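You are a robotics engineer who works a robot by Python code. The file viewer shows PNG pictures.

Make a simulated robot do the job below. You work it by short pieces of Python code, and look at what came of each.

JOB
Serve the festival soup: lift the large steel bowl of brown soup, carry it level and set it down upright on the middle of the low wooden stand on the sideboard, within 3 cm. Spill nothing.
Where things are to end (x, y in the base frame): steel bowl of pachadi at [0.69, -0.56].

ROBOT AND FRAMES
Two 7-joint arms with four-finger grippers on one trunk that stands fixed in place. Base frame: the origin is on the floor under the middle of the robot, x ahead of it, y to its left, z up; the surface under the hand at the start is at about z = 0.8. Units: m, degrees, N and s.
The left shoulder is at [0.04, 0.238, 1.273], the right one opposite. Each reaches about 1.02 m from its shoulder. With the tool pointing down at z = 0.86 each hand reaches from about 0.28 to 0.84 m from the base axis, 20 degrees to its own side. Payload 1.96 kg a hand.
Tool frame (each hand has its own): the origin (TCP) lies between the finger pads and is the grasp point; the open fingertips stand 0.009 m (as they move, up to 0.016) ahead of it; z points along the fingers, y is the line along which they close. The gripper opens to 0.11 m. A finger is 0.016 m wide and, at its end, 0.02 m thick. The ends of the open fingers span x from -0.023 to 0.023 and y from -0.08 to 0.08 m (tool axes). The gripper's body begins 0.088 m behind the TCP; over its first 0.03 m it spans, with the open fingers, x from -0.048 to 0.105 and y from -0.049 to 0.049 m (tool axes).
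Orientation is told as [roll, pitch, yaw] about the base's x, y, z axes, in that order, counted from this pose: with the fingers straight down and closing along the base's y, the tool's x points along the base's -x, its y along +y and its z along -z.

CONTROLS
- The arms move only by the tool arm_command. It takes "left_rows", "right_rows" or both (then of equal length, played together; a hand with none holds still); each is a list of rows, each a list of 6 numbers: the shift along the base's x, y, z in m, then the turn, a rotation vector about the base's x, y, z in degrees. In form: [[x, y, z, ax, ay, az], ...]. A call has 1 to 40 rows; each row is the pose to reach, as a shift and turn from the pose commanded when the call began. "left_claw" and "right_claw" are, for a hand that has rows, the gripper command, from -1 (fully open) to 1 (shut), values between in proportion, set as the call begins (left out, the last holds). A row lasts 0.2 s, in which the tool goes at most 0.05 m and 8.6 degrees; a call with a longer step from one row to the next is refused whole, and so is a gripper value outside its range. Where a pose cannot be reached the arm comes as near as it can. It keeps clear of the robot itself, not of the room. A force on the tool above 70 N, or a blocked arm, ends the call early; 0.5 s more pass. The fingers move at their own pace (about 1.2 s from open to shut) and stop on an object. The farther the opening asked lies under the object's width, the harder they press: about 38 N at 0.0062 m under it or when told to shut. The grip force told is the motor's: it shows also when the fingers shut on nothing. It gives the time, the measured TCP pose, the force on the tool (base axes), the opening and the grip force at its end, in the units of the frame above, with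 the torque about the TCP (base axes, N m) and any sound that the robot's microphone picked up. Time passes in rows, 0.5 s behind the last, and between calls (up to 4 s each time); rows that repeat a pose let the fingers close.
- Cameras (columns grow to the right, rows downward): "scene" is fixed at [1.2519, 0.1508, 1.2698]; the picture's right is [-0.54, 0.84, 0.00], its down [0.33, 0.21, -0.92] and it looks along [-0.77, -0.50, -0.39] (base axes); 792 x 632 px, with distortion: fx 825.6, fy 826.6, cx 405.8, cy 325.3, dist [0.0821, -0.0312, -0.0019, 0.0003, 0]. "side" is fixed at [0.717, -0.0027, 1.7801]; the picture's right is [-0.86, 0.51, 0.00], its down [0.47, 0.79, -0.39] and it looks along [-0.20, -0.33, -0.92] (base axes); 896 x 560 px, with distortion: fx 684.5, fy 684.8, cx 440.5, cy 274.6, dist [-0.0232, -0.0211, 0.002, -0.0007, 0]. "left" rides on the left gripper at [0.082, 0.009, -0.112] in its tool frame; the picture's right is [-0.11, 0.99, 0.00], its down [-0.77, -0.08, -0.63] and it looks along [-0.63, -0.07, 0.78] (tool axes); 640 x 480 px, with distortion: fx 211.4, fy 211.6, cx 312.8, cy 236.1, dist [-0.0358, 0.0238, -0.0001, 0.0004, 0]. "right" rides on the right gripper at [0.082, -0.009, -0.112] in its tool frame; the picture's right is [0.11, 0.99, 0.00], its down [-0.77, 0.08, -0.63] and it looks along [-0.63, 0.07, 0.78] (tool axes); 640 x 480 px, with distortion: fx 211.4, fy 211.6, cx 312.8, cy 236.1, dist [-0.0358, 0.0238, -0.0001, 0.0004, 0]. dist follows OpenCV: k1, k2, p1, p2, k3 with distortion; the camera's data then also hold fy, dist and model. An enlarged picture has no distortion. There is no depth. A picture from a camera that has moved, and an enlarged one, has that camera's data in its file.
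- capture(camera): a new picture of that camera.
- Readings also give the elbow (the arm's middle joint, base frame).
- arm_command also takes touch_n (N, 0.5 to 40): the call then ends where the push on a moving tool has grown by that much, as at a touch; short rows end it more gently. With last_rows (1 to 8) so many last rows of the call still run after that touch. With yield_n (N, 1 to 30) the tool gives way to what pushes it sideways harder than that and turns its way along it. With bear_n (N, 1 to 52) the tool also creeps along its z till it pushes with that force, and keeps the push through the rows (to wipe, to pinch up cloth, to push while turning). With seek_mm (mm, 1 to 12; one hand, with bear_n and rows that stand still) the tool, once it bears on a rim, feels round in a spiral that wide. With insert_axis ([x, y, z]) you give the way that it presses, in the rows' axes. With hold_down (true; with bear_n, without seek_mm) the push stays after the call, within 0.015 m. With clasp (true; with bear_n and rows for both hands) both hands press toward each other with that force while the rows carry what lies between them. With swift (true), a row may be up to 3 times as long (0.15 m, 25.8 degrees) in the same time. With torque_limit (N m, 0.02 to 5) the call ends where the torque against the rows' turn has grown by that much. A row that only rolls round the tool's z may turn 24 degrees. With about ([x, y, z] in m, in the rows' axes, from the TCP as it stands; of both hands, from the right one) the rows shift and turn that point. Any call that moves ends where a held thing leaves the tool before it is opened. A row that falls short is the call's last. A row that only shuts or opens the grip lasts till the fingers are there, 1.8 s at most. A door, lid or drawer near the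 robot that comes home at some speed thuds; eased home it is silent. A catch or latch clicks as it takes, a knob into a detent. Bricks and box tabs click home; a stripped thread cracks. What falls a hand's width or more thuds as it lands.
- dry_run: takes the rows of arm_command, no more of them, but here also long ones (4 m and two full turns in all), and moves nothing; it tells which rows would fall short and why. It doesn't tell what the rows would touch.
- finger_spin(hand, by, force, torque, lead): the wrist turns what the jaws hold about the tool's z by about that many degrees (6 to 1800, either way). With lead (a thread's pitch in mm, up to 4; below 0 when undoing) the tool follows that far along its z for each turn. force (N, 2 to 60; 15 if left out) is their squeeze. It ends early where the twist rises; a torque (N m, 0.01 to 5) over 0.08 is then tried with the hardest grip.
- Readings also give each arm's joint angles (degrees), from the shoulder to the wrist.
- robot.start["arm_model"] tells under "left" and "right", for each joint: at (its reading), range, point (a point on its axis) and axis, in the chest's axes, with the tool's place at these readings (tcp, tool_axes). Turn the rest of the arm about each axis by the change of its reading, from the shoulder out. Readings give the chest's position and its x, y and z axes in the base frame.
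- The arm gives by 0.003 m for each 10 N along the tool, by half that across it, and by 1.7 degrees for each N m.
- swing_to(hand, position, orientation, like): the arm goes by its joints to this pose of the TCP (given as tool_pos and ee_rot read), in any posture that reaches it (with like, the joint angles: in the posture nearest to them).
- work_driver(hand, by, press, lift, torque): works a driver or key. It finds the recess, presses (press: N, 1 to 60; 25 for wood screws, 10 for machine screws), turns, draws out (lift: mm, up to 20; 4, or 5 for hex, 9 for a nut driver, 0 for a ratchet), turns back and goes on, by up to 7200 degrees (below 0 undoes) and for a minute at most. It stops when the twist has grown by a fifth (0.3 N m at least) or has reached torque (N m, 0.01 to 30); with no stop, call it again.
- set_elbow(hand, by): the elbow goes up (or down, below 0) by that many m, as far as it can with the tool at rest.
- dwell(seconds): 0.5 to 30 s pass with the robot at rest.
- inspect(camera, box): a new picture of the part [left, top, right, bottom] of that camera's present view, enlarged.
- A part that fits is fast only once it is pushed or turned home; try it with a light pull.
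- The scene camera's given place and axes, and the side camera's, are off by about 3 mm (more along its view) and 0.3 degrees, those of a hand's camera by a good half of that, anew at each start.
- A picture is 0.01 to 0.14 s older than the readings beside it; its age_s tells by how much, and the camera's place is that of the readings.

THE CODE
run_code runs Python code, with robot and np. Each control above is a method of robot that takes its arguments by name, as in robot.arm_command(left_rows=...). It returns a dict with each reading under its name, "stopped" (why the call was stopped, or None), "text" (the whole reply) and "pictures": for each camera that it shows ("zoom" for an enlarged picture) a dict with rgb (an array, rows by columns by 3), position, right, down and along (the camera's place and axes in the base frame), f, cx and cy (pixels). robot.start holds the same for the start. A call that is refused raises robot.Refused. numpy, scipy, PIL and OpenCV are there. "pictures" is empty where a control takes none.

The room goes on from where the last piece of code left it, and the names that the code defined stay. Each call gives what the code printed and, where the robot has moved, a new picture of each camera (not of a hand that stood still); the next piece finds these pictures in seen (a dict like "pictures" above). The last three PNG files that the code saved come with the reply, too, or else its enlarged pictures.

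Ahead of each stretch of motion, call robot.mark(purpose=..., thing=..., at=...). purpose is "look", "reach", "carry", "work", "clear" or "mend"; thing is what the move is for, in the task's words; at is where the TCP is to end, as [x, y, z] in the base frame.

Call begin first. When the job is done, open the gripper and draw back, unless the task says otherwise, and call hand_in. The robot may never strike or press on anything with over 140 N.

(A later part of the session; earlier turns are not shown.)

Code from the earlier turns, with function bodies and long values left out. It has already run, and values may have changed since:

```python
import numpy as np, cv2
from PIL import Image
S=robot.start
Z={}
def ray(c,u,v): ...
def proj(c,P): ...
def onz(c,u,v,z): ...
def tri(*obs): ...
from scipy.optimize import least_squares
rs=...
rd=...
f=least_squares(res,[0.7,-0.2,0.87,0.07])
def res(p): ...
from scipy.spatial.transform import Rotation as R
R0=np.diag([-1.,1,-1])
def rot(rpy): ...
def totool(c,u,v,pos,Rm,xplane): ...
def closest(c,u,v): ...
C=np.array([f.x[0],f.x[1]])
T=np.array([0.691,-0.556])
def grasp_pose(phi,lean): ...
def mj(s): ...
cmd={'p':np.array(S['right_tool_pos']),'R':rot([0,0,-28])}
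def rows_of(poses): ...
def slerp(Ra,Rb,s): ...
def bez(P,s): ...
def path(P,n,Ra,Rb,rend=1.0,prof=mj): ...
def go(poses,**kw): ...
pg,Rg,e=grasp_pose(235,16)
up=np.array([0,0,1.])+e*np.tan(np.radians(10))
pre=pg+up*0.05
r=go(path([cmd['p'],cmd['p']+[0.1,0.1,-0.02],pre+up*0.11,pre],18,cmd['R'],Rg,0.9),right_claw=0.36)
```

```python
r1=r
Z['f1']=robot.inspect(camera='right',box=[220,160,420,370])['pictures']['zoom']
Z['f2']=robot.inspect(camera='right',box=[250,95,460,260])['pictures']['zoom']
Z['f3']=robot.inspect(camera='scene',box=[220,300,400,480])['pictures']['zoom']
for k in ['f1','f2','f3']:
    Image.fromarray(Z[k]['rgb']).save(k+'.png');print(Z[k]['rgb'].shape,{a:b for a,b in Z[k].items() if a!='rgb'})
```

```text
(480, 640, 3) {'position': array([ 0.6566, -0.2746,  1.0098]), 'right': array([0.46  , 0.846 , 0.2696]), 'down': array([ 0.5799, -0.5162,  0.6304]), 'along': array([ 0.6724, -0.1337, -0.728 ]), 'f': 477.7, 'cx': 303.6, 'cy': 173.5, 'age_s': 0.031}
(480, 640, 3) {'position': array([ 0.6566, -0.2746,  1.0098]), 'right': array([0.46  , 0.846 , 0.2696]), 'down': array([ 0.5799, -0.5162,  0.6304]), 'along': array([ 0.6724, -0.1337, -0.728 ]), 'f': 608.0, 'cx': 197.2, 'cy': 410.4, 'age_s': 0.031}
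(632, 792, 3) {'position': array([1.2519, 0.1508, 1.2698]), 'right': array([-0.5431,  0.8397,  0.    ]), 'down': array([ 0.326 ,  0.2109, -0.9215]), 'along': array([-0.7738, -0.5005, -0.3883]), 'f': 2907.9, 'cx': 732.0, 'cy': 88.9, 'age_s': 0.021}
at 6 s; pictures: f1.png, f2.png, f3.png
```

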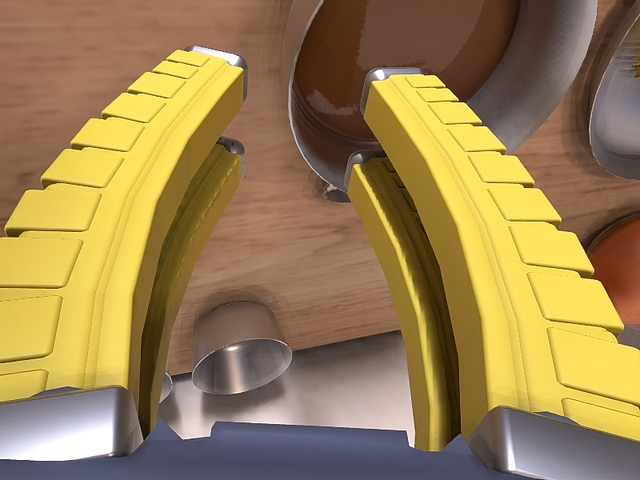

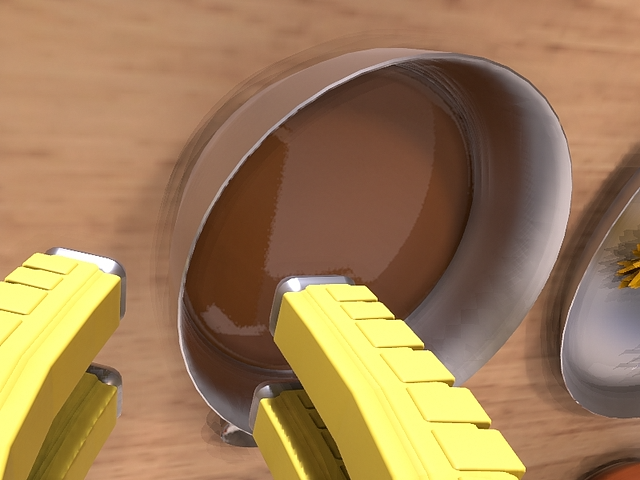

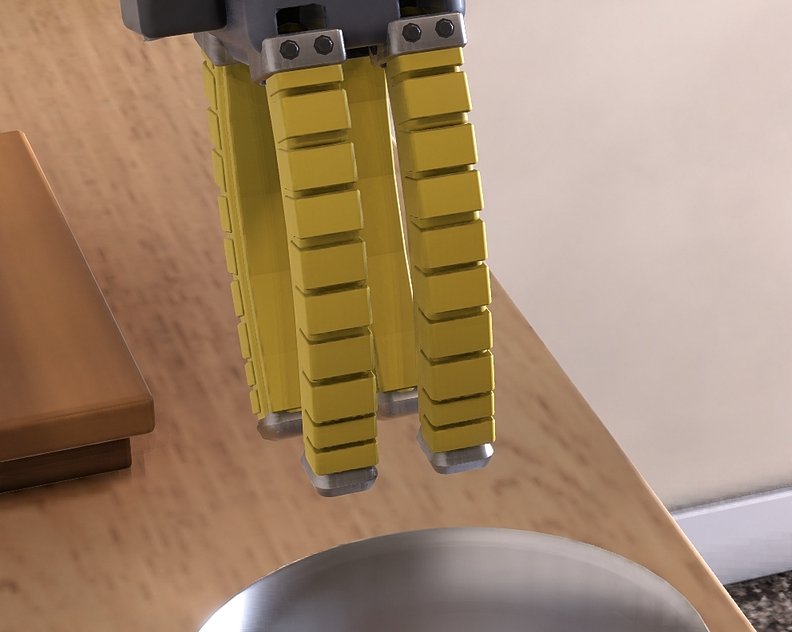

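```python
pr=np.array(r1['right_tool_pos']);Rr_=rot(r1['right_ee_rot'])
Z['f4']=robot.inspect(camera='right',box=[235,172,305,262])['pictures']['zoom']
Z['f5']=robot.inspect(camera='right',box=[325,178,395,268])['pictures']['zoom']
for k in ['f4','f5']:
    Image.fromarray(Z[k]['rgb']).save(k+'.png')
for nm,pts in (('outer',[(243,70),(170,165),(143,235),(128,330)]),('inner',[(372,85),(430,165),(470,245),(490,335)])):
    q=np.array([totool(Z['f1'],*uv,pr,Rr_,0.0225) for uv in pts]);print(nm,np.round(q,4),np.degrees(np.arctan2(np.diff(-q[:,1]),np.diff(-q[:,2]))))
rh=[(181,320),(190,255),(220,190),(270,130),(330,88),(400,60),(460,54),(520,72),(557,115),(571,180),(560,250),(525,315),(480,365),(215,412),(190,375)]
def res(p):
    return [np.hypot(*(onz(Z['f2'],u,v,p[2])[:2]-p[:2]))-0.0658 for u,v in rh]
h=least_squares(res,[0.79,-0.23,0.865]);print(h.x,np.round(h.fun*1000,1))
```

```text
outer [[ 0.0225 -0.0194  0.0055]
 [ 0.0225 -0.0296 -0.0375]
 [ 0.0225 -0.0299 -0.0565]
 [ 0.0225 -0.0274 -0.0743]] [13.30289183  1.05945314 -8.12728886]
inner [[ 0.0225  0.0157  0.0041]
 [ 0.0225  0.0247 -0.0299]
 [ 0.0225  0.0273 -0.053 ]
 [ 0.0225  0.0253 -0.0714]] [-14.8272109   -6.32267129   6.20792323]
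[ 0.79113689 -0.23151269  0.86020236] [-0.6 -0.3  0.   0.1 -0.4 -0.3  0.1  0.6  0.2 -0.1  0.5 -0.  -0.9  0.8
  0.4]
at 6 s; pictures: f4.png, f5.png
```

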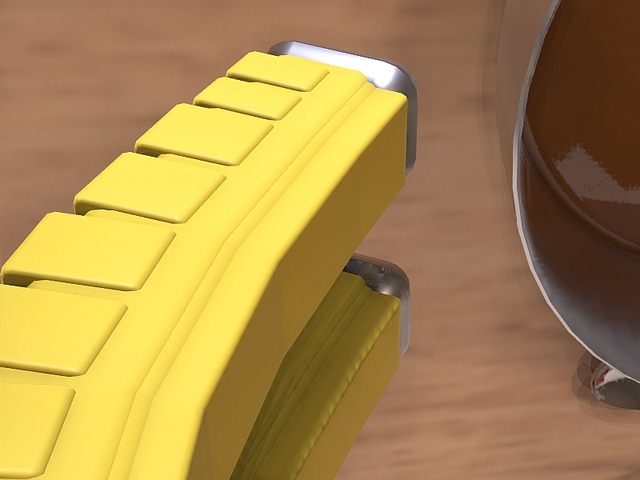

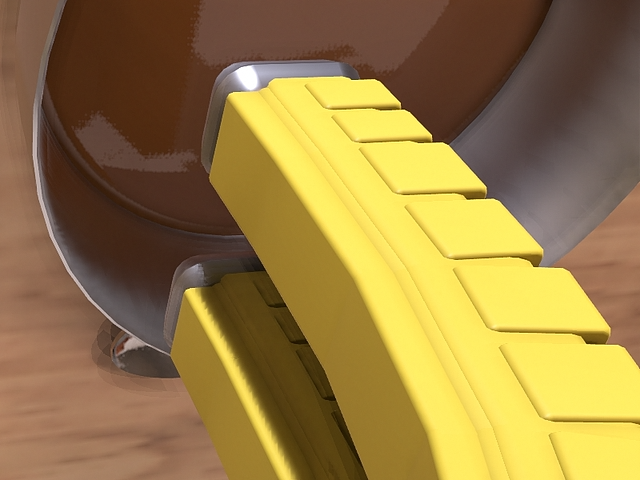

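```python
C=np.array([0.7905,-0.2305])
pg=np.array([*C,0.8445])+e*0.0608
robot.mark(purpose='reach',thing='large steel bowl of brown soup',at=pg.tolist())
r=go(path([cmd['p'],pg],7,Rg,Rg))
assert r['stopped'] is None and np.linalg.norm(r['right_wrist_force'])<4
r_open=r
r=go([(pg,Rg)]*4,right_claw=1)
r2=r
Z['g1']=robot.inspect(camera='right',box=[230,90,490,330])['pictures']['zoom']
Z['g2']=robot.inspect(camera='scene',box=[225,430,425,600])['pictures']['zoom']
Z['g3']=robot.inspect(camera='side',box=[215,365,385,500])['pictures']['zoom']
for k in ['g1','g2','g3']:
    Image.fromarray(Z[k]['rgb']).save(k+'.png')
```

```text
time_s: 8.0
left_tool_pos: [0.4452, -0.026, 1.132]
left_ee_rot: [0.0, 0.1, -28.0]
left_wrist_force: [-1.0, -0.6, 0.0]
left_torque: [-0.01, -0.05, 0.0]
left_gripper_width: 0.1099
left_gripper_force: 0.0
left_joint angles: [106.8, 14.4, -95.3, 113.7, -106.0, 99.3, -140.9]
left_elbow: [0.4576, 0.3159, 1.3965]
right_tool_pos: [0.7555, -0.2797, 0.8448]
right_ee_rot: [15.8, -0.2, -34.9]
right_wrist_force: [0.7, -0.4, 0.5]
right_torque: [-0.03, -0.03, -0.01]
right_gripper_width: 0.0359
right_gripper_force: 3.2
right_joint angles: [88.3, -13.3, 127.3, 59.3, 68.7, 70.7, 145.2]
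right_elbow: [0.4752, -0.1624, 1.2378]
right joints allow a turn about the tool's z of: [20.0, -320.0]
chest position: [-0.0005, 0.0002, 1.2737]
chest axes: [[1.0, 0.0, 0.0], [0.0, 1.0, 0.0], [0.0, 0.0, 1.0]]
time_s: 9.8
left_tool_pos: [0.4451, -0.026, 1.132]
left_ee_rot: [0.0, 0.1, -28.0]
left_wrist_force: [0.0, -0.2, 0.2]
left_mean force: [0.02, 0.07, -0.04]
left_torque: [-0.03, -0.01, 0.03]
left_gripper_width: 0.1099
left_gripper_force: 0.1
left_joint angles: [106.8, 14.4, -95.3, 113.7, -106.0, 99.3, -140.9]
left_elbow: [0.4576, 0.3159, 1.3965]
right_tool_pos: [0.7543, -0.2803, 0.8457]
right_ee_rot: [15.7, -0.1, -34.9]
right_wrist_force: [0.5, -0.1, 1.3]
right_mean force: [-0.01, 0.15, 0.93]
right_torque: [-0.04, 0.03, 0.06]
right_gripper_width: 0.0019
right_gripper_force: 34.7
right_joint angles: [88.3, -13.3, 127.3, 59.2, 68.6, 70.8, 145.3]
right_elbow: [0.4752, -0.1624, 1.2378]
right joints allow a turn about the tool's z of: [20.0, -320.0]
chest position: [-0.0006, 0.0002, 1.2737]
chest axes: [[1.0, 0.0, 0.0001], [0.0, 1.0, 0.0], [-0.0001, 0.0, 1.0]]
at 10 s; pictures: scene, right, side, g1.png, g2.png, g3.png
```

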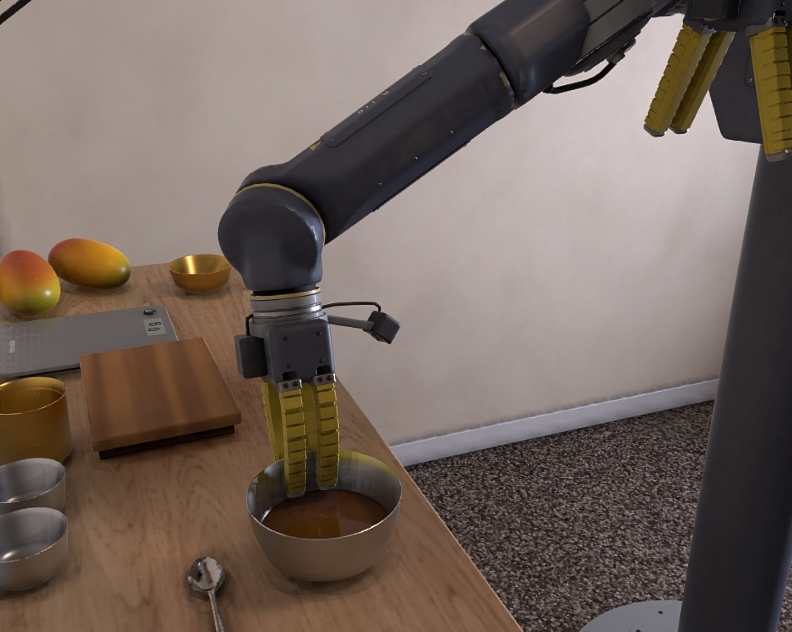

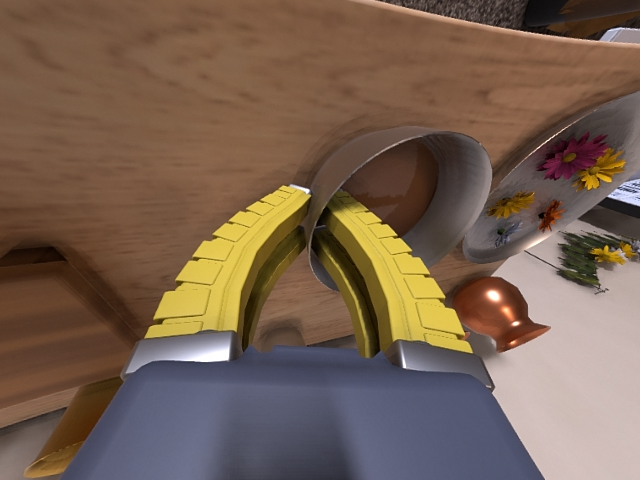

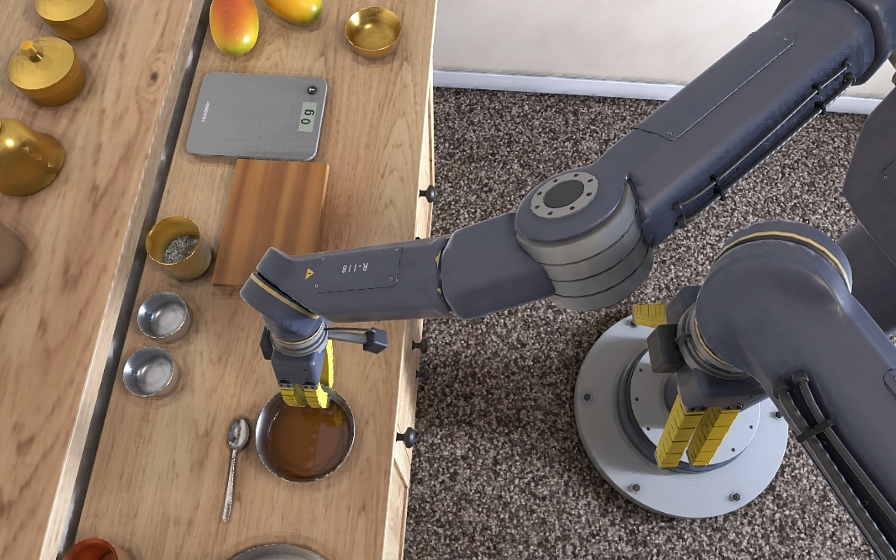

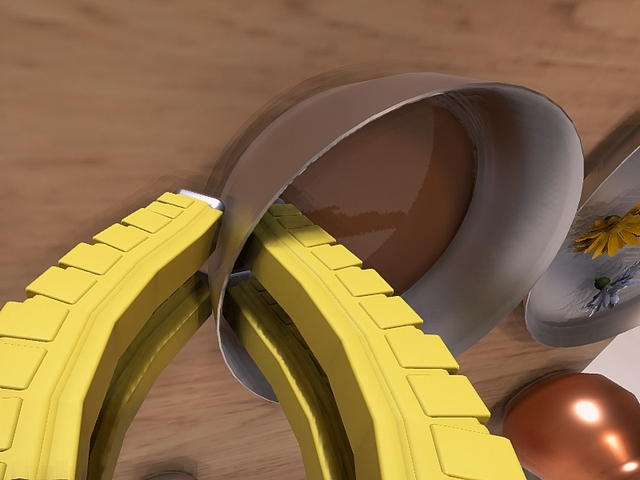

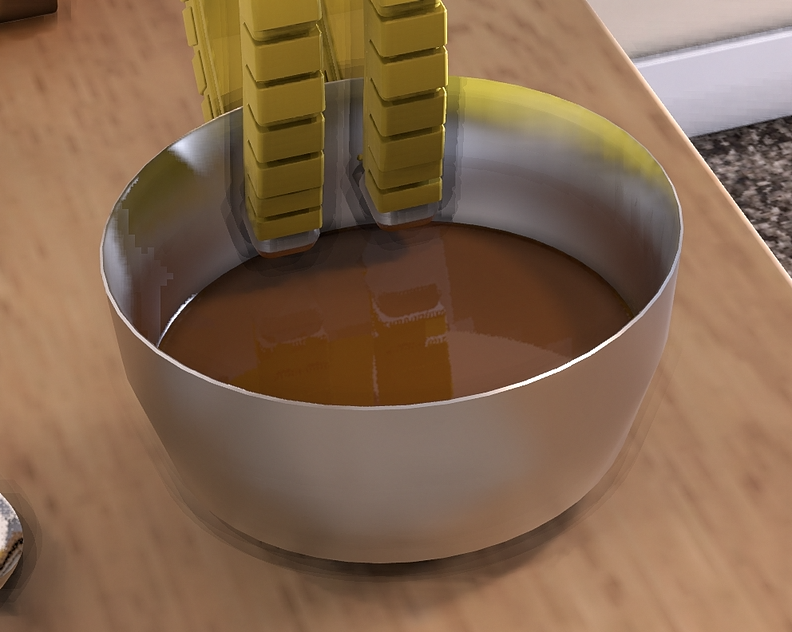

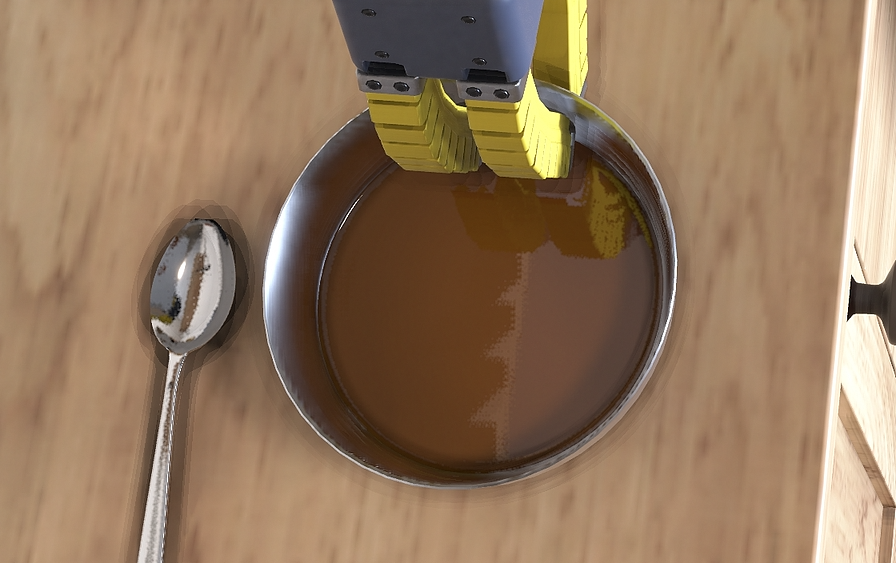

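```python
pr=np.array(r2['right_tool_pos']);Rr_=rot(r2['right_ee_rot'])
for nm,pts in (('outer',[(220,213),(137,280),(100,340)]),('inner',[(256,232),(318,300),(357,365)])):
    q=np.array([totool(Z['g1'],*uv,pr,Rr_,0.0225) for uv in pts]);print(nm,np.round(q,4),np.degrees(np.arctan2(np.diff(-q[:,1]),np.diff(-q[:,2]))))
pe=np.array([*T,0.8445+0.039])+e*0.0608
robot.mark(purpose='carry',thing='large steel bowl of brown soup',at=pe.tolist())
p1=pg+[0,0,0.008]
r=go(path([pg,p1],3,Rg,Rg)+[(p1,Rg)]*2)
r3=r
def looks(tag):
    Z[tag+'1']=robot.inspect(camera='right',box=[230,90,490,330])['pictures']['zoom']
    Z[tag+'2']=robot.inspect(camera='scene',box=[225,430,425,600])['pictures']['zoom']
    Z[tag+'3']=robot.inspect(camera='side',box=[215,365,385,500])['pictures']['zoom']
    for k in '123': Image.fromarray(Z[tag+k]['rgb']).save(tag+k+'.png')
looks('i')
```

```text
outer [[ 0.0225 -0.003  -0.0024]
 [ 0.0225 -0.0213 -0.0373]
 [ 0.0225 -0.0251 -0.0564]] [27.76341696 11.17123462]
inner [[ 0.0225  0.0072 -0.0113]
 [ 0.0225  0.0199 -0.0389]
 [ 0.0225  0.0242 -0.0579]] [-24.65915204 -12.9683679 ]
time_s: 10.9
left_tool_pos: [0.4452, -0.0261, 1.1319]
left_ee_rot: [0.0, 0.1, -28.0]
left_wrist_force: [0.4, -0.4, 0.0]
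left_mean force: [-0.05, 0.59, 0.17]
left_torque: [0.02, 0.01, -0.01]
left_gripper_width: 0.1099
left_gripper_force: 0.1
left_joint angles: [106.8, 14.4, -95.3, 113.7, -106.0, 99.3, -140.9]
left_elbow: [0.4576, 0.3159, 1.3965]
right_tool_pos: [0.7556, -0.2806, 0.8521]
right_ee_rot: [15.6, -0.1, -34.9]
right_wrist_force: [-0.8, -0.1, -1.9]
right_mean force: [0.13, -0.16, -2.14]
right_torque: [-0.06, 0.06, -0.01]
right_gripper_width: 0.0014
right_gripper_force: 34.9
right_joint angles: [89.0, -13.7, 127.1, 60.1, 68.4, 71.2, 145.0]
right_elbow: [0.4761, -0.1588, 1.2469]
right joints allow a turn about the tool's z of: [20.0, -320.0]
chest position: [-0.0004, 0.0002, 1.2737]
chest axes: [[1.0, 0.0, -0.0001], [0.0, 1.0, 0.0], [0.0001, 0.0, 1.0]]
at 11 s; pictures: scene, right, side, i1.png, i2.png, i3.png
```

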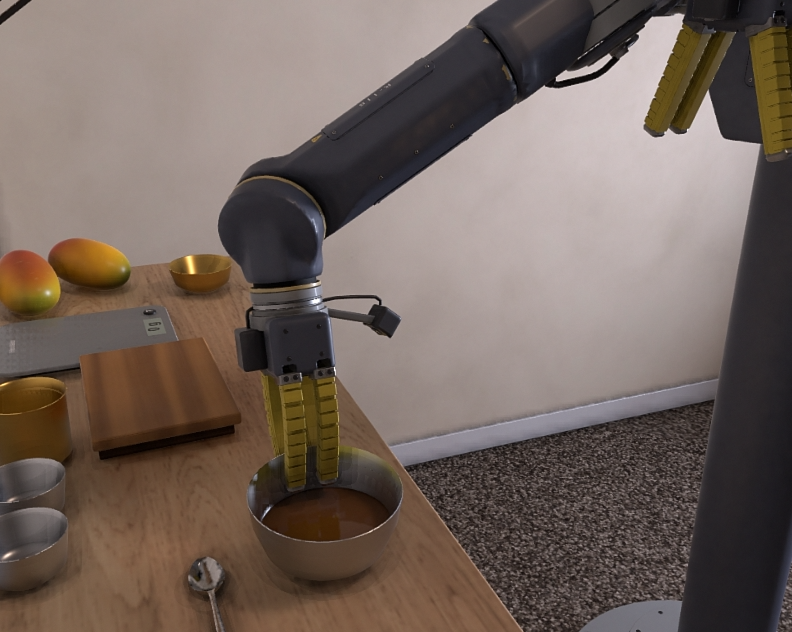

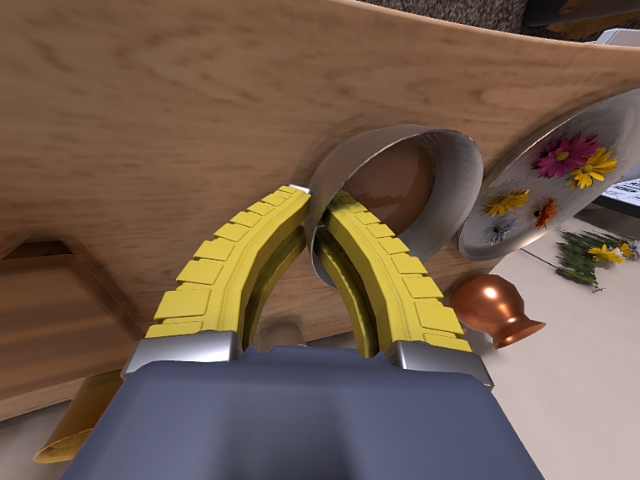

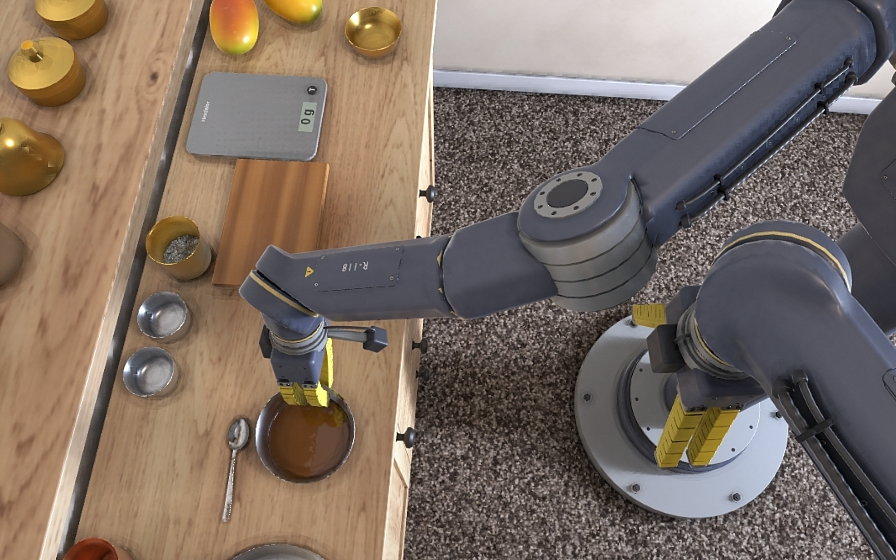

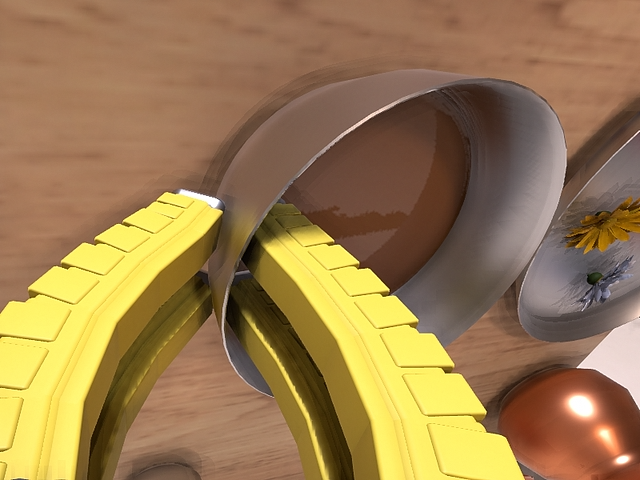

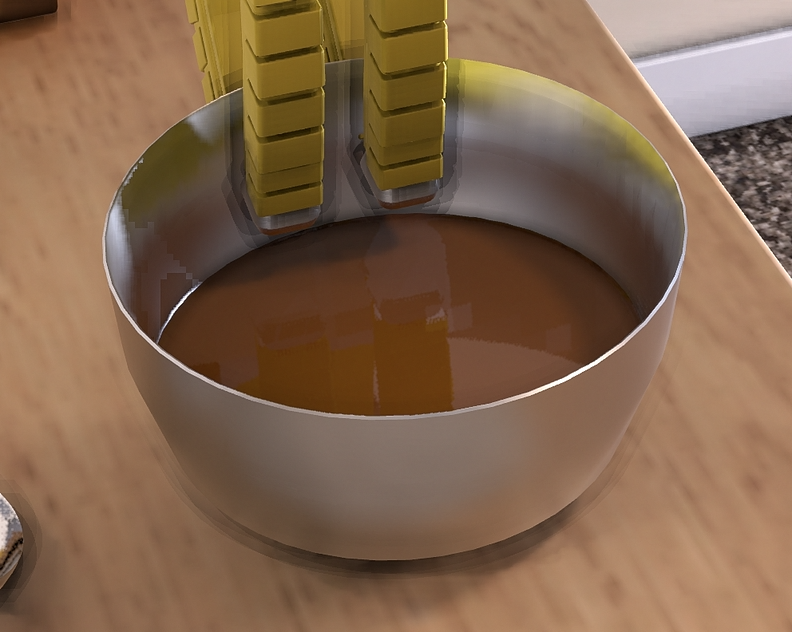

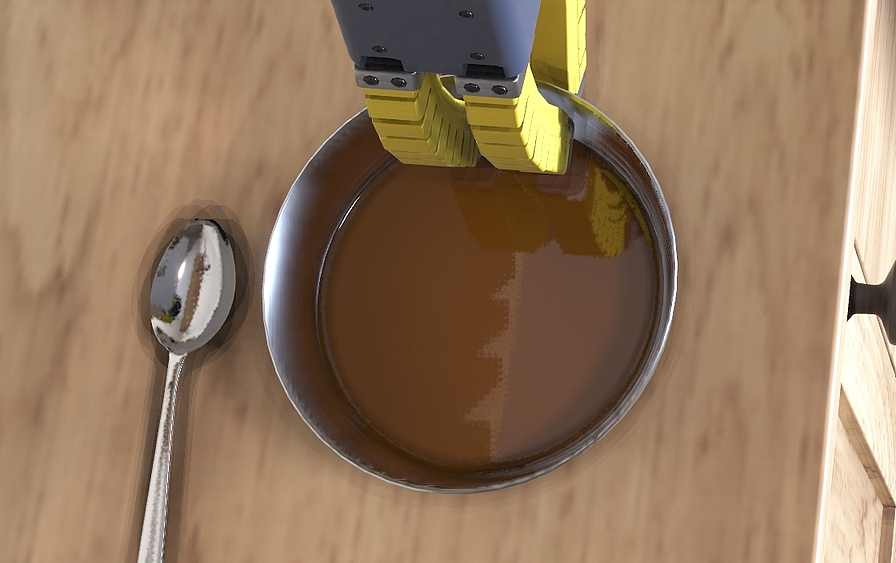

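```python
_,R34,_=grasp_pose(235,34)
_,R39,_=grasp_pose(235,39)
ps=[(p1,slerp(Rg,R34,mj(i/9))) for i in range(1,10)]
for Rx in (R34,R39):
    print(robot.dry_run(right_rows=rows_of(ps+[(pg+[0,0,0.07],Rx),((pg+pe)/2+[0,0,0.06],Rx),(pe+[0,0,0.03],Rx),(pe,Rx),(pe+up*0.12,Rx)]))['text'])
```

```text
every row is in reach
every row is in reach
at 11 s; pictures: scene, side
```

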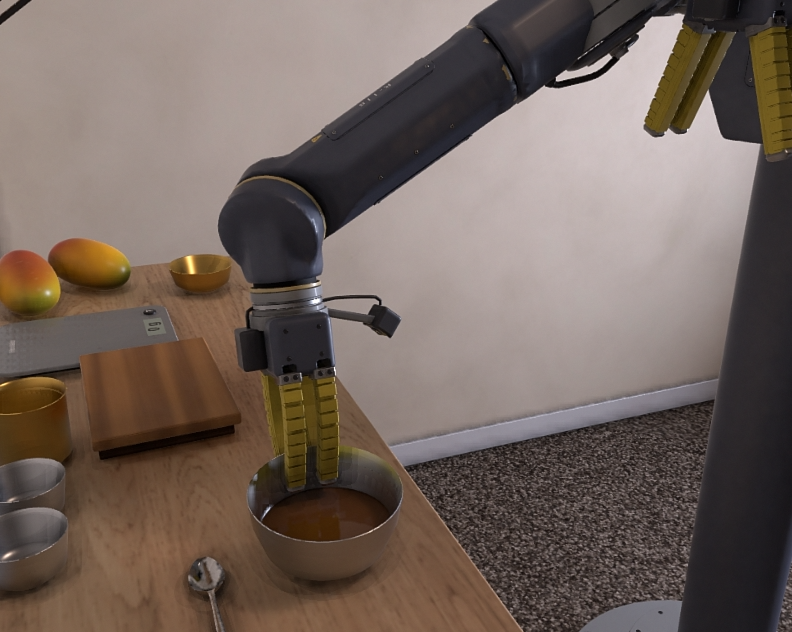

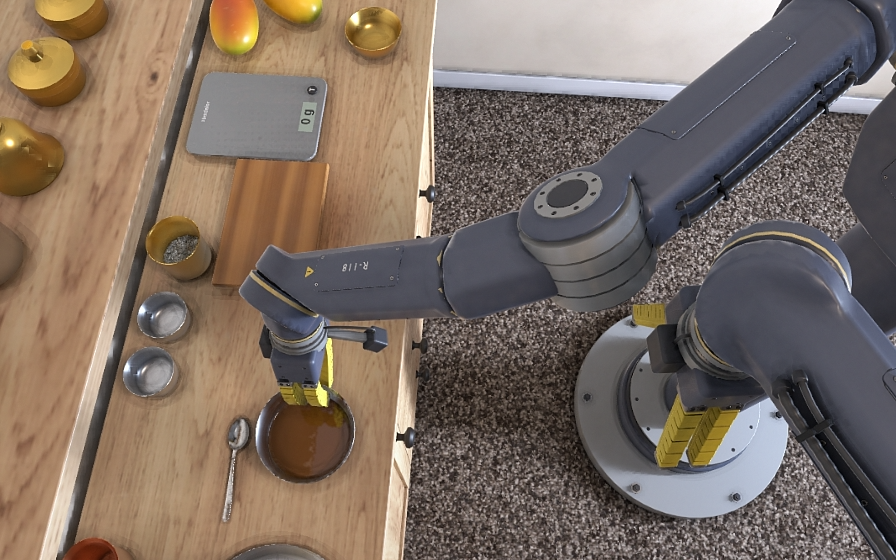

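```python
r=go(ps+[(p1,R34)]*2)
r4=r
looks('j')
```

```text
time_s: 13.2
left_tool_pos: [0.4452, -0.026, 1.1319]
left_ee_rot: [0.0, 0.1, -28.0]
left_wrist_force: [0.3, -0.4, -0.5]
left_mean force: [-0.18, -0.15, -0.28]
left_torque: [0.04, 0.01, -0.02]
left_gripper_width: 0.1099
left_gripper_force: 0.0
left_joint angles: [106.8, 14.4, -95.3, 113.7, -106.0, 99.3, -140.9]
left_elbow: [0.4576, 0.3159, 1.3965]
right_tool_pos: [0.757, -0.28, 0.852]
right_ee_rot: [33.5, 0.0, -34.8]
right_wrist_force: [-0.4, 0.1, -2.9]
right_mean force: [-0.27, -0.03, -2.94]
right_torque: [-0.15, 0.09, 0.02]
right_gripper_width: 0.0032
right_gripper_force: 35.4
right_joint angles: [87.4, -10.5, 127.6, 65.2, 86.0, 81.7, 123.9]
right_elbow: [0.4792, -0.1819, 1.2306]
right joints allow a turn about the tool's z of: [40.0, -290.0]
chest position: [-0.0004, 0.0002, 1.2737]
chest axes: [[1.0, 0.0, -0.0001], [0.0, 1.0, 0.0], [0.0001, 0.0, 1.0]]
at 13 s; pictures: scene, right, side, j1.png, j2.png, j3.png
```

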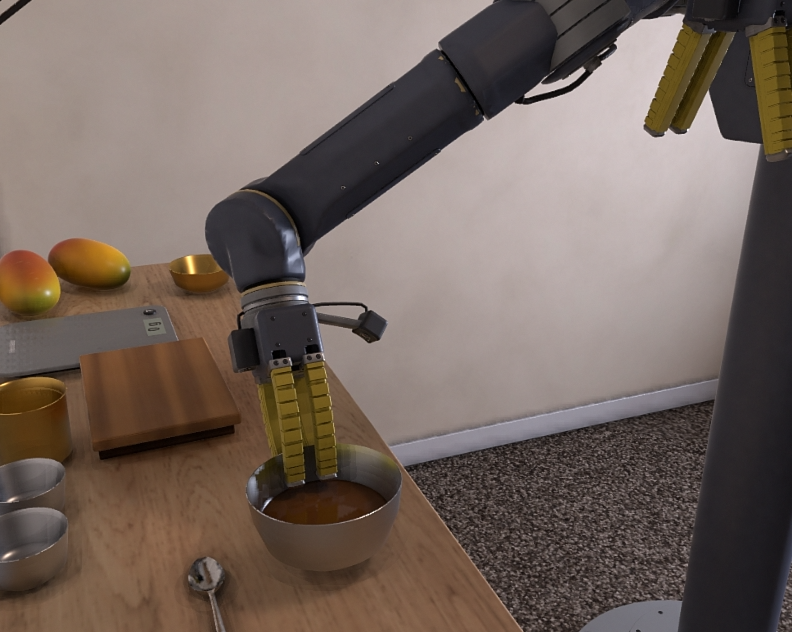

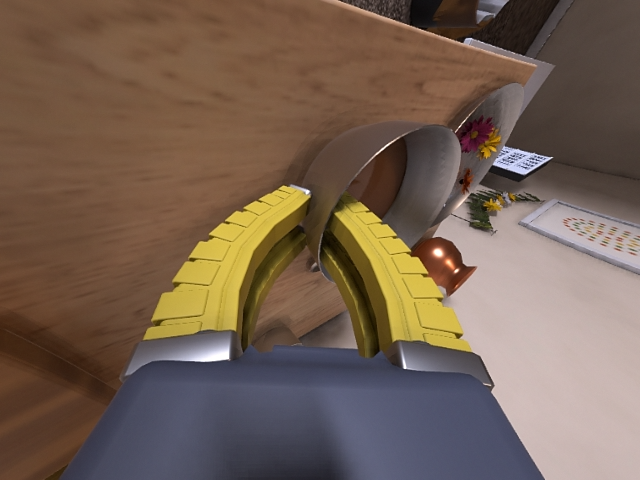

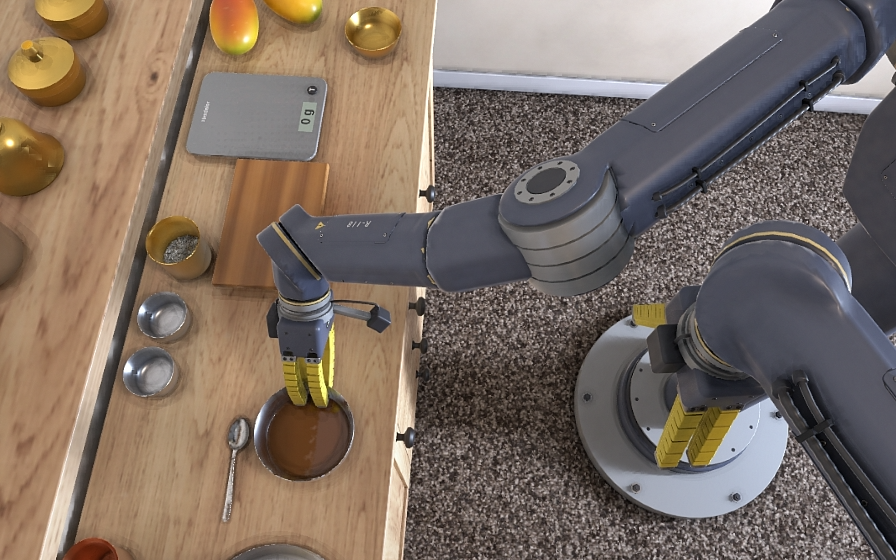

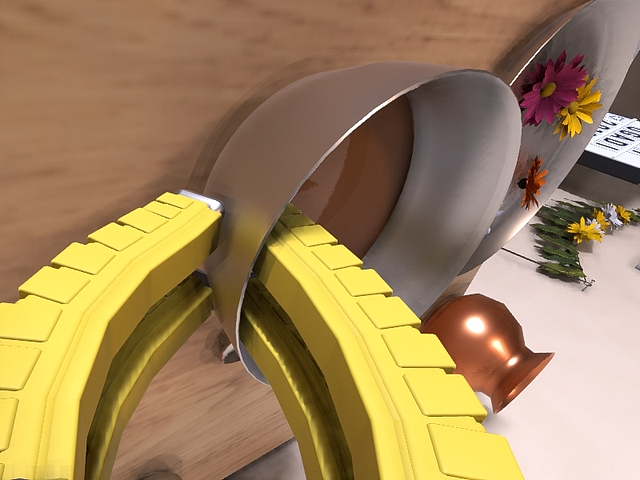

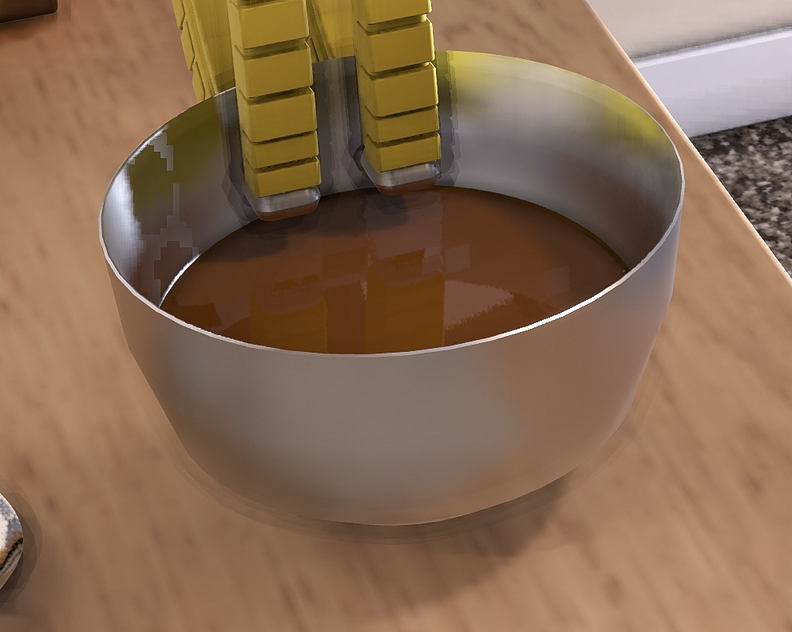

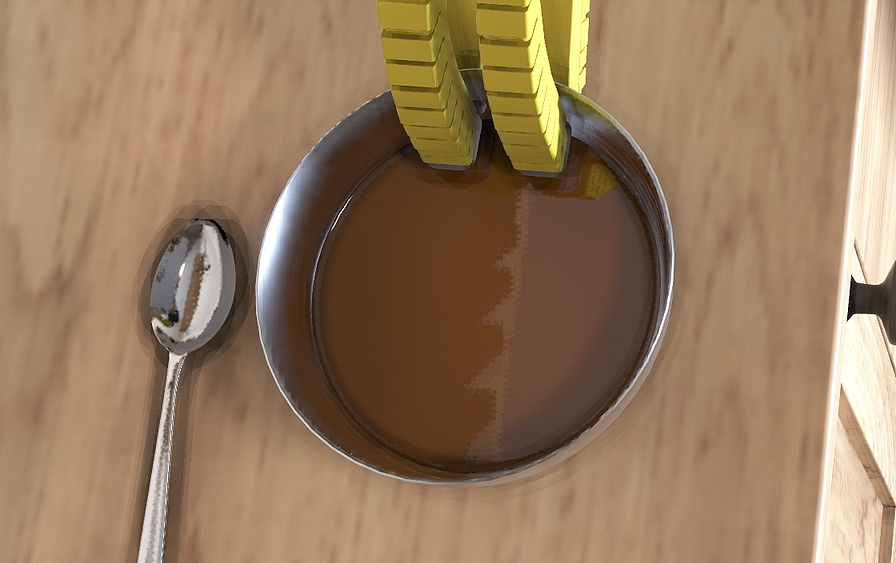

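```python
def fitrim(obs,x0,rad=0.0656):
    def res(p):
        n=np.array([p[3],p[4],1.]);n/=np.linalg.norm(n);out=[]
        for c,pts in obs:
            for u,v in pts:
                o,d=ray(c,u,v);q=o+d*((p[:3]-o)@n)/(d@n);out.append(np.linalg.norm(q-p[:3])-rad)
        return out
    h=least_squares(res,[*x0,0,0],x_scale=[1,1,1,10,10]);p=h.x
    print('centre',np.round(p[:3],4),'tilt toward hand',round(np.degrees(p[3:5]@e[:2]),2),'sideways',round(np.degrees(p[3:5]@np.cross([0,0,1],e)[:2]),2),'rms mm',round(1000*np.sqrt(np.mean(h.fun**2)),2))
    return p
fitrim([(Z['sb'],rs),(Z['db'],rd)],[0.79,-0.23,0.865])
js=[(100,220),(115,170),(160,125),(215,95),(335,57),(450,51),(540,66),(620,102),(670,150),(683,190),(660,245),(600,295),(500,335),(360,355),(240,341),(160,308),(115,265)]
jd=[(257,285),(272,215),(320,142),(385,95),(470,69),(600,104),(650,168),(673,255),(662,330),(615,410),(545,463),(455,483),(380,471),(310,425),(268,352)]
pj=fitrim([(Z['j2'],js),(Z['j3'],jd)],[0.79,-0.23,0.875])
```

```text
centre [ 0.7889 -0.231   0.8653] tilt toward hand -0.27 sideways -0.45 rms mm 0.28
centre [ 0.7882 -0.2314  0.8751] tilt toward hand 2.82 sideways -0.48 rms mm 0.58
at 13 s; pictures: none, as the robot has not moved
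```

```python
_,R31,_=grasp_pose(235,31.2)
pe=np.array([0.6577,-0.6059,0.8848])
ph=pe+[0,0,0.013]
ps=path([p1,p1+[0,0,0.10],(p1+ph)/2+[0,0,0.055],ph+[0,0,0.06],ph],24,R34,R31,0.35)
for p,_ in ps[::2]: print(np.round(p,3),'base z',round(p[2]-0.0458,3))
d=robot.dry_run(right_rows=rows_of(ps));print(d['text'])
assert 'every row' in d['text']
robot.mark(purpose='carry',thing='large steel bowl of brown soup',at=pe.tolist())
r=go(ps);r5=r
Z['k1']=robot.inspect(camera='right',box=[230,90,490,330])['pictures']['zoom']
Z['k2']=robot.inspect(camera='scene',box=[60,280,260,460])['pictures']['zoom']
Z['k3']=robot.inspect(camera='side',box=[160,140,400,310])['pictures']['zoom']
for k in '123': Image.fromarray(Z['k'+k]['rgb']).save('k'+k+'.png')
```

```text
[ 0.756 -0.28   0.853] base z 0.807
[ 0.756 -0.281  0.859] base z 0.813
[ 0.754 -0.285  0.877] base z 0.831
[ 0.748 -0.306  0.903] base z 0.857
[ 0.735 -0.349  0.922] base z 0.876
[ 0.719 -0.403  0.932] base z 0.887
[ 0.701 -0.462  0.937] base z 0.891
[ 0.684 -0.517  0.936] base z 0.89
[ 0.67  -0.563  0.931] base z 0.885
[ 0.661 -0.594  0.919] base z 0.873
[ 0.658 -0.605  0.904] base z 0.858
[ 0.658 -0.606  0.898] base z 0.852
every row is in reach
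time_s: 18.3
left_tool_pos: [0.4453, -0.0261, 1.1319]
left_ee_rot: [0.0, 0.1, -28.0]
left_wrist_force: [-0.2, -1.2, -0.5]
left_torque: [-0.02, -0.02, 0.01]
left_gripper_width: 0.1099
left_gripper_force: 0.0
left_joint angles: [106.8, 14.4, -95.3, 113.7, -106.0, 99.3, -140.9]
left_elbow: [0.4576, 0.3159, 1.3965]
right_tool_pos: [0.6587, -0.6078, 0.8975]
right_ee_rot: [31.2, 0.0, -34.9]
right_wrist_force: [-0.5, -0.1, -2.1]
right_torque: [-0.14, 0.1, -0.01]
right_gripper_width: 0.0032
right_gripper_force: 35.0
right_joint angles: [86.9, 21.4, 123.3, 49.7, 65.8, 99.4, 109.3]
right_elbow: [0.4402, -0.4256, 1.2324]
right joints allow a turn about the tool's z of: [60.0, -290.0]
chest position: [-0.0004, 0.0001, 1.2737]
chest axes: [[1.0, 0.0, -0.0001], [0.0, 1.0, 0.0001], [0.0001, -0.0001, 1.0]]
at 18 s; pictures: scene, right, side, k1.png, k2.png, k3.png
```

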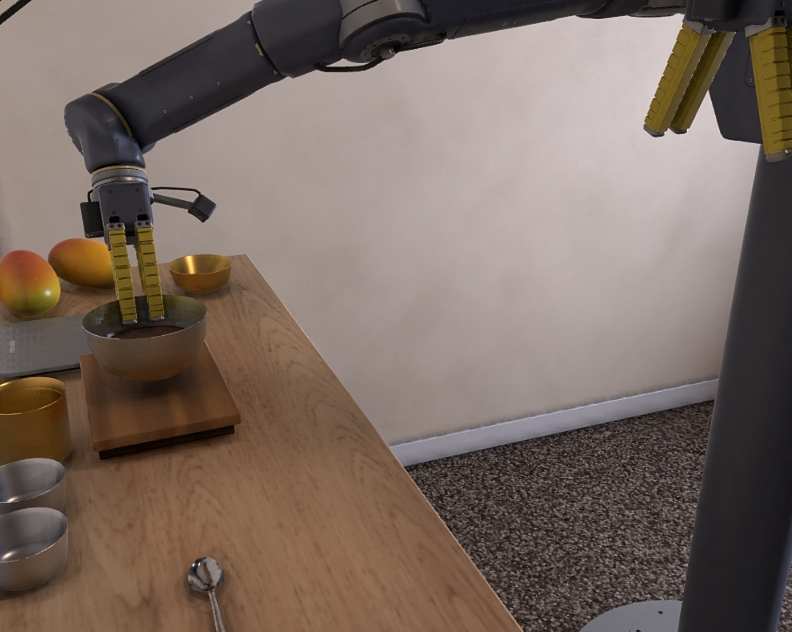

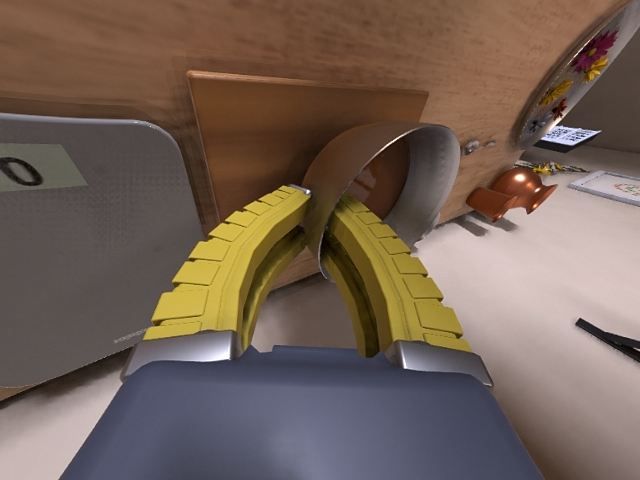

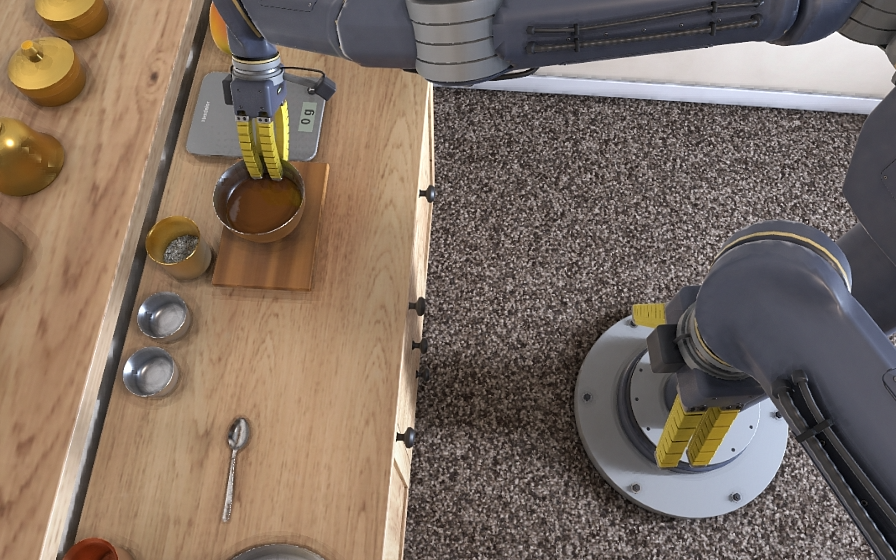

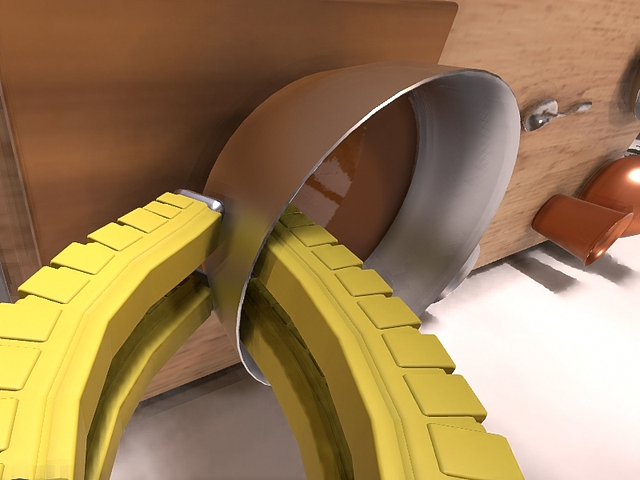

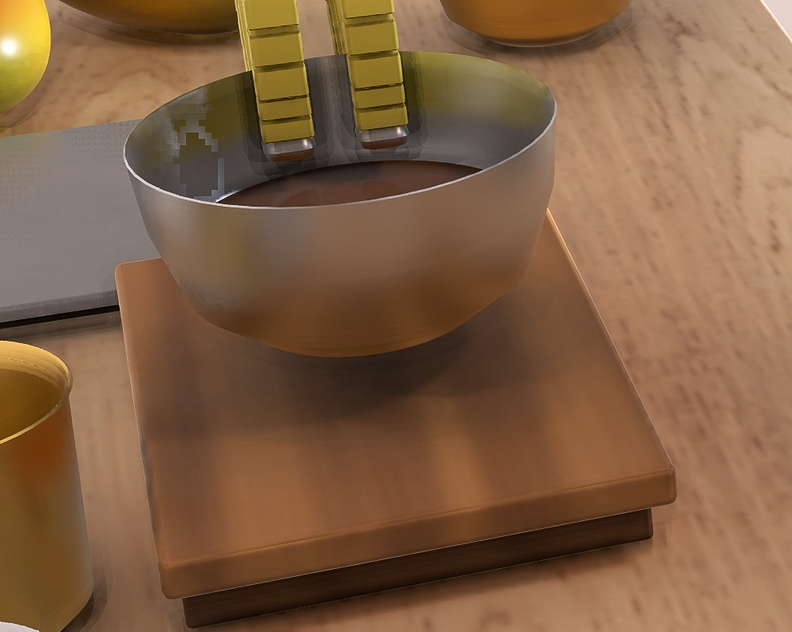

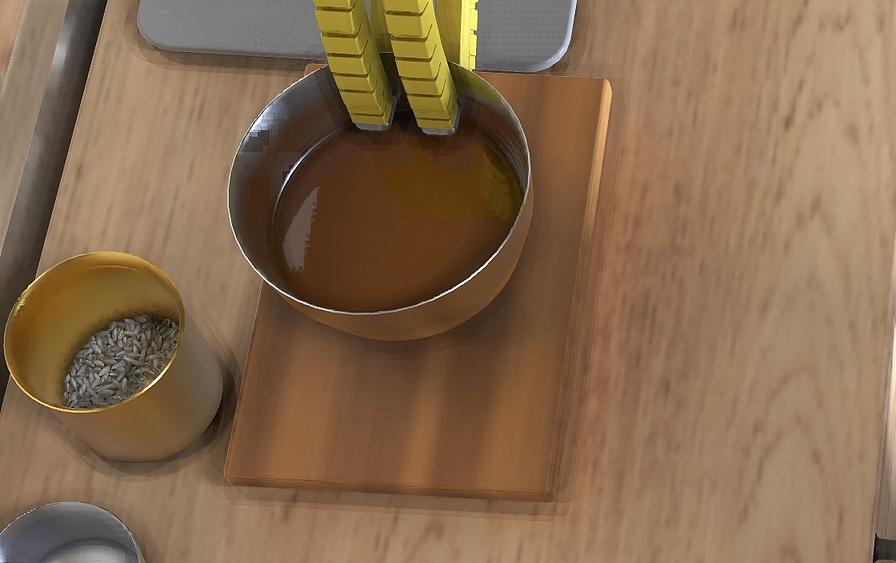

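```python
ks=[(124,153),(140,120),(190,89),(240,73),(325,55),(420,52),(490,60),(540,80),(556,105),(540,138),(490,168),(410,194),(300,207),(220,206),(160,192),(132,172)]
kd=[(228,205),(240,145),(275,98),(325,67),(480,76),(515,115),(530,170),(515,228),(480,270),(430,301),(365,313),(300,301),(255,268),(235,235)]
pk=fitrim([(Z['k2'],ks),(Z['k3'],kd)],[0.69,-0.556,0.917])
assert np.hypot(pk[0]-0.691,pk[1]+0.556)<0.008 and np.hypot(pk[3],pk[4])<0.04
low=[(ph+[0,0,-0.0025*i],R31) for i in range(1,9)]
r=go(low,touch_n=2.5);r6=r
```

```text
centre [ 0.6908 -0.5547  0.9217] tilt toward hand -0.03 sideways 0.12 rms mm 0.92
time_s: 20.6
left_tool_pos: [0.4452, -0.0261, 1.1319]
left_ee_rot: [0.1, 0.0, -28.0]
left_wrist_force: [0.1, -0.7, 0.3]
left_torque: [-0.02, 0.03, 0.02]
left_gripper_width: 0.1099
left_gripper_force: 0.0
left_joint angles: [106.8, 14.4, -95.3, 113.7, -106.0, 99.3, -140.9]
left_elbow: [0.4576, 0.3159, 1.3965]
right_tool_pos: [0.6576, -0.6049, 0.8805]
right_ee_rot: [31.2, 0.0, -34.9]
right_wrist_force: [0.4, -0.2, -2.1]
right_torque: [-0.15, 0.09, 0.01]
right_gripper_width: 0.0032
right_gripper_force: 35.1
right_joint angles: [84.8, 21.9, 123.7, 47.6, 67.4, 98.5, 110.3]
right_elbow: [0.4378, -0.4278, 1.2182]
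right joints allow a turn about the tool's z of: [60.0, -290.0]
chest position: [-0.0004, 0.0001, 1.2737]
chest axes: [[1.0, 0.0, -0.0001], [0.0, 1.0, 0.0001], [0.0001, -0.0001, 1.0]]
stopped in row 8 (right hand): the force on the tool changed by as much as was asked; the commanded pose now lies on the row's line, as far along as the tool got
at 21 s; pictures: scene, right, side
```

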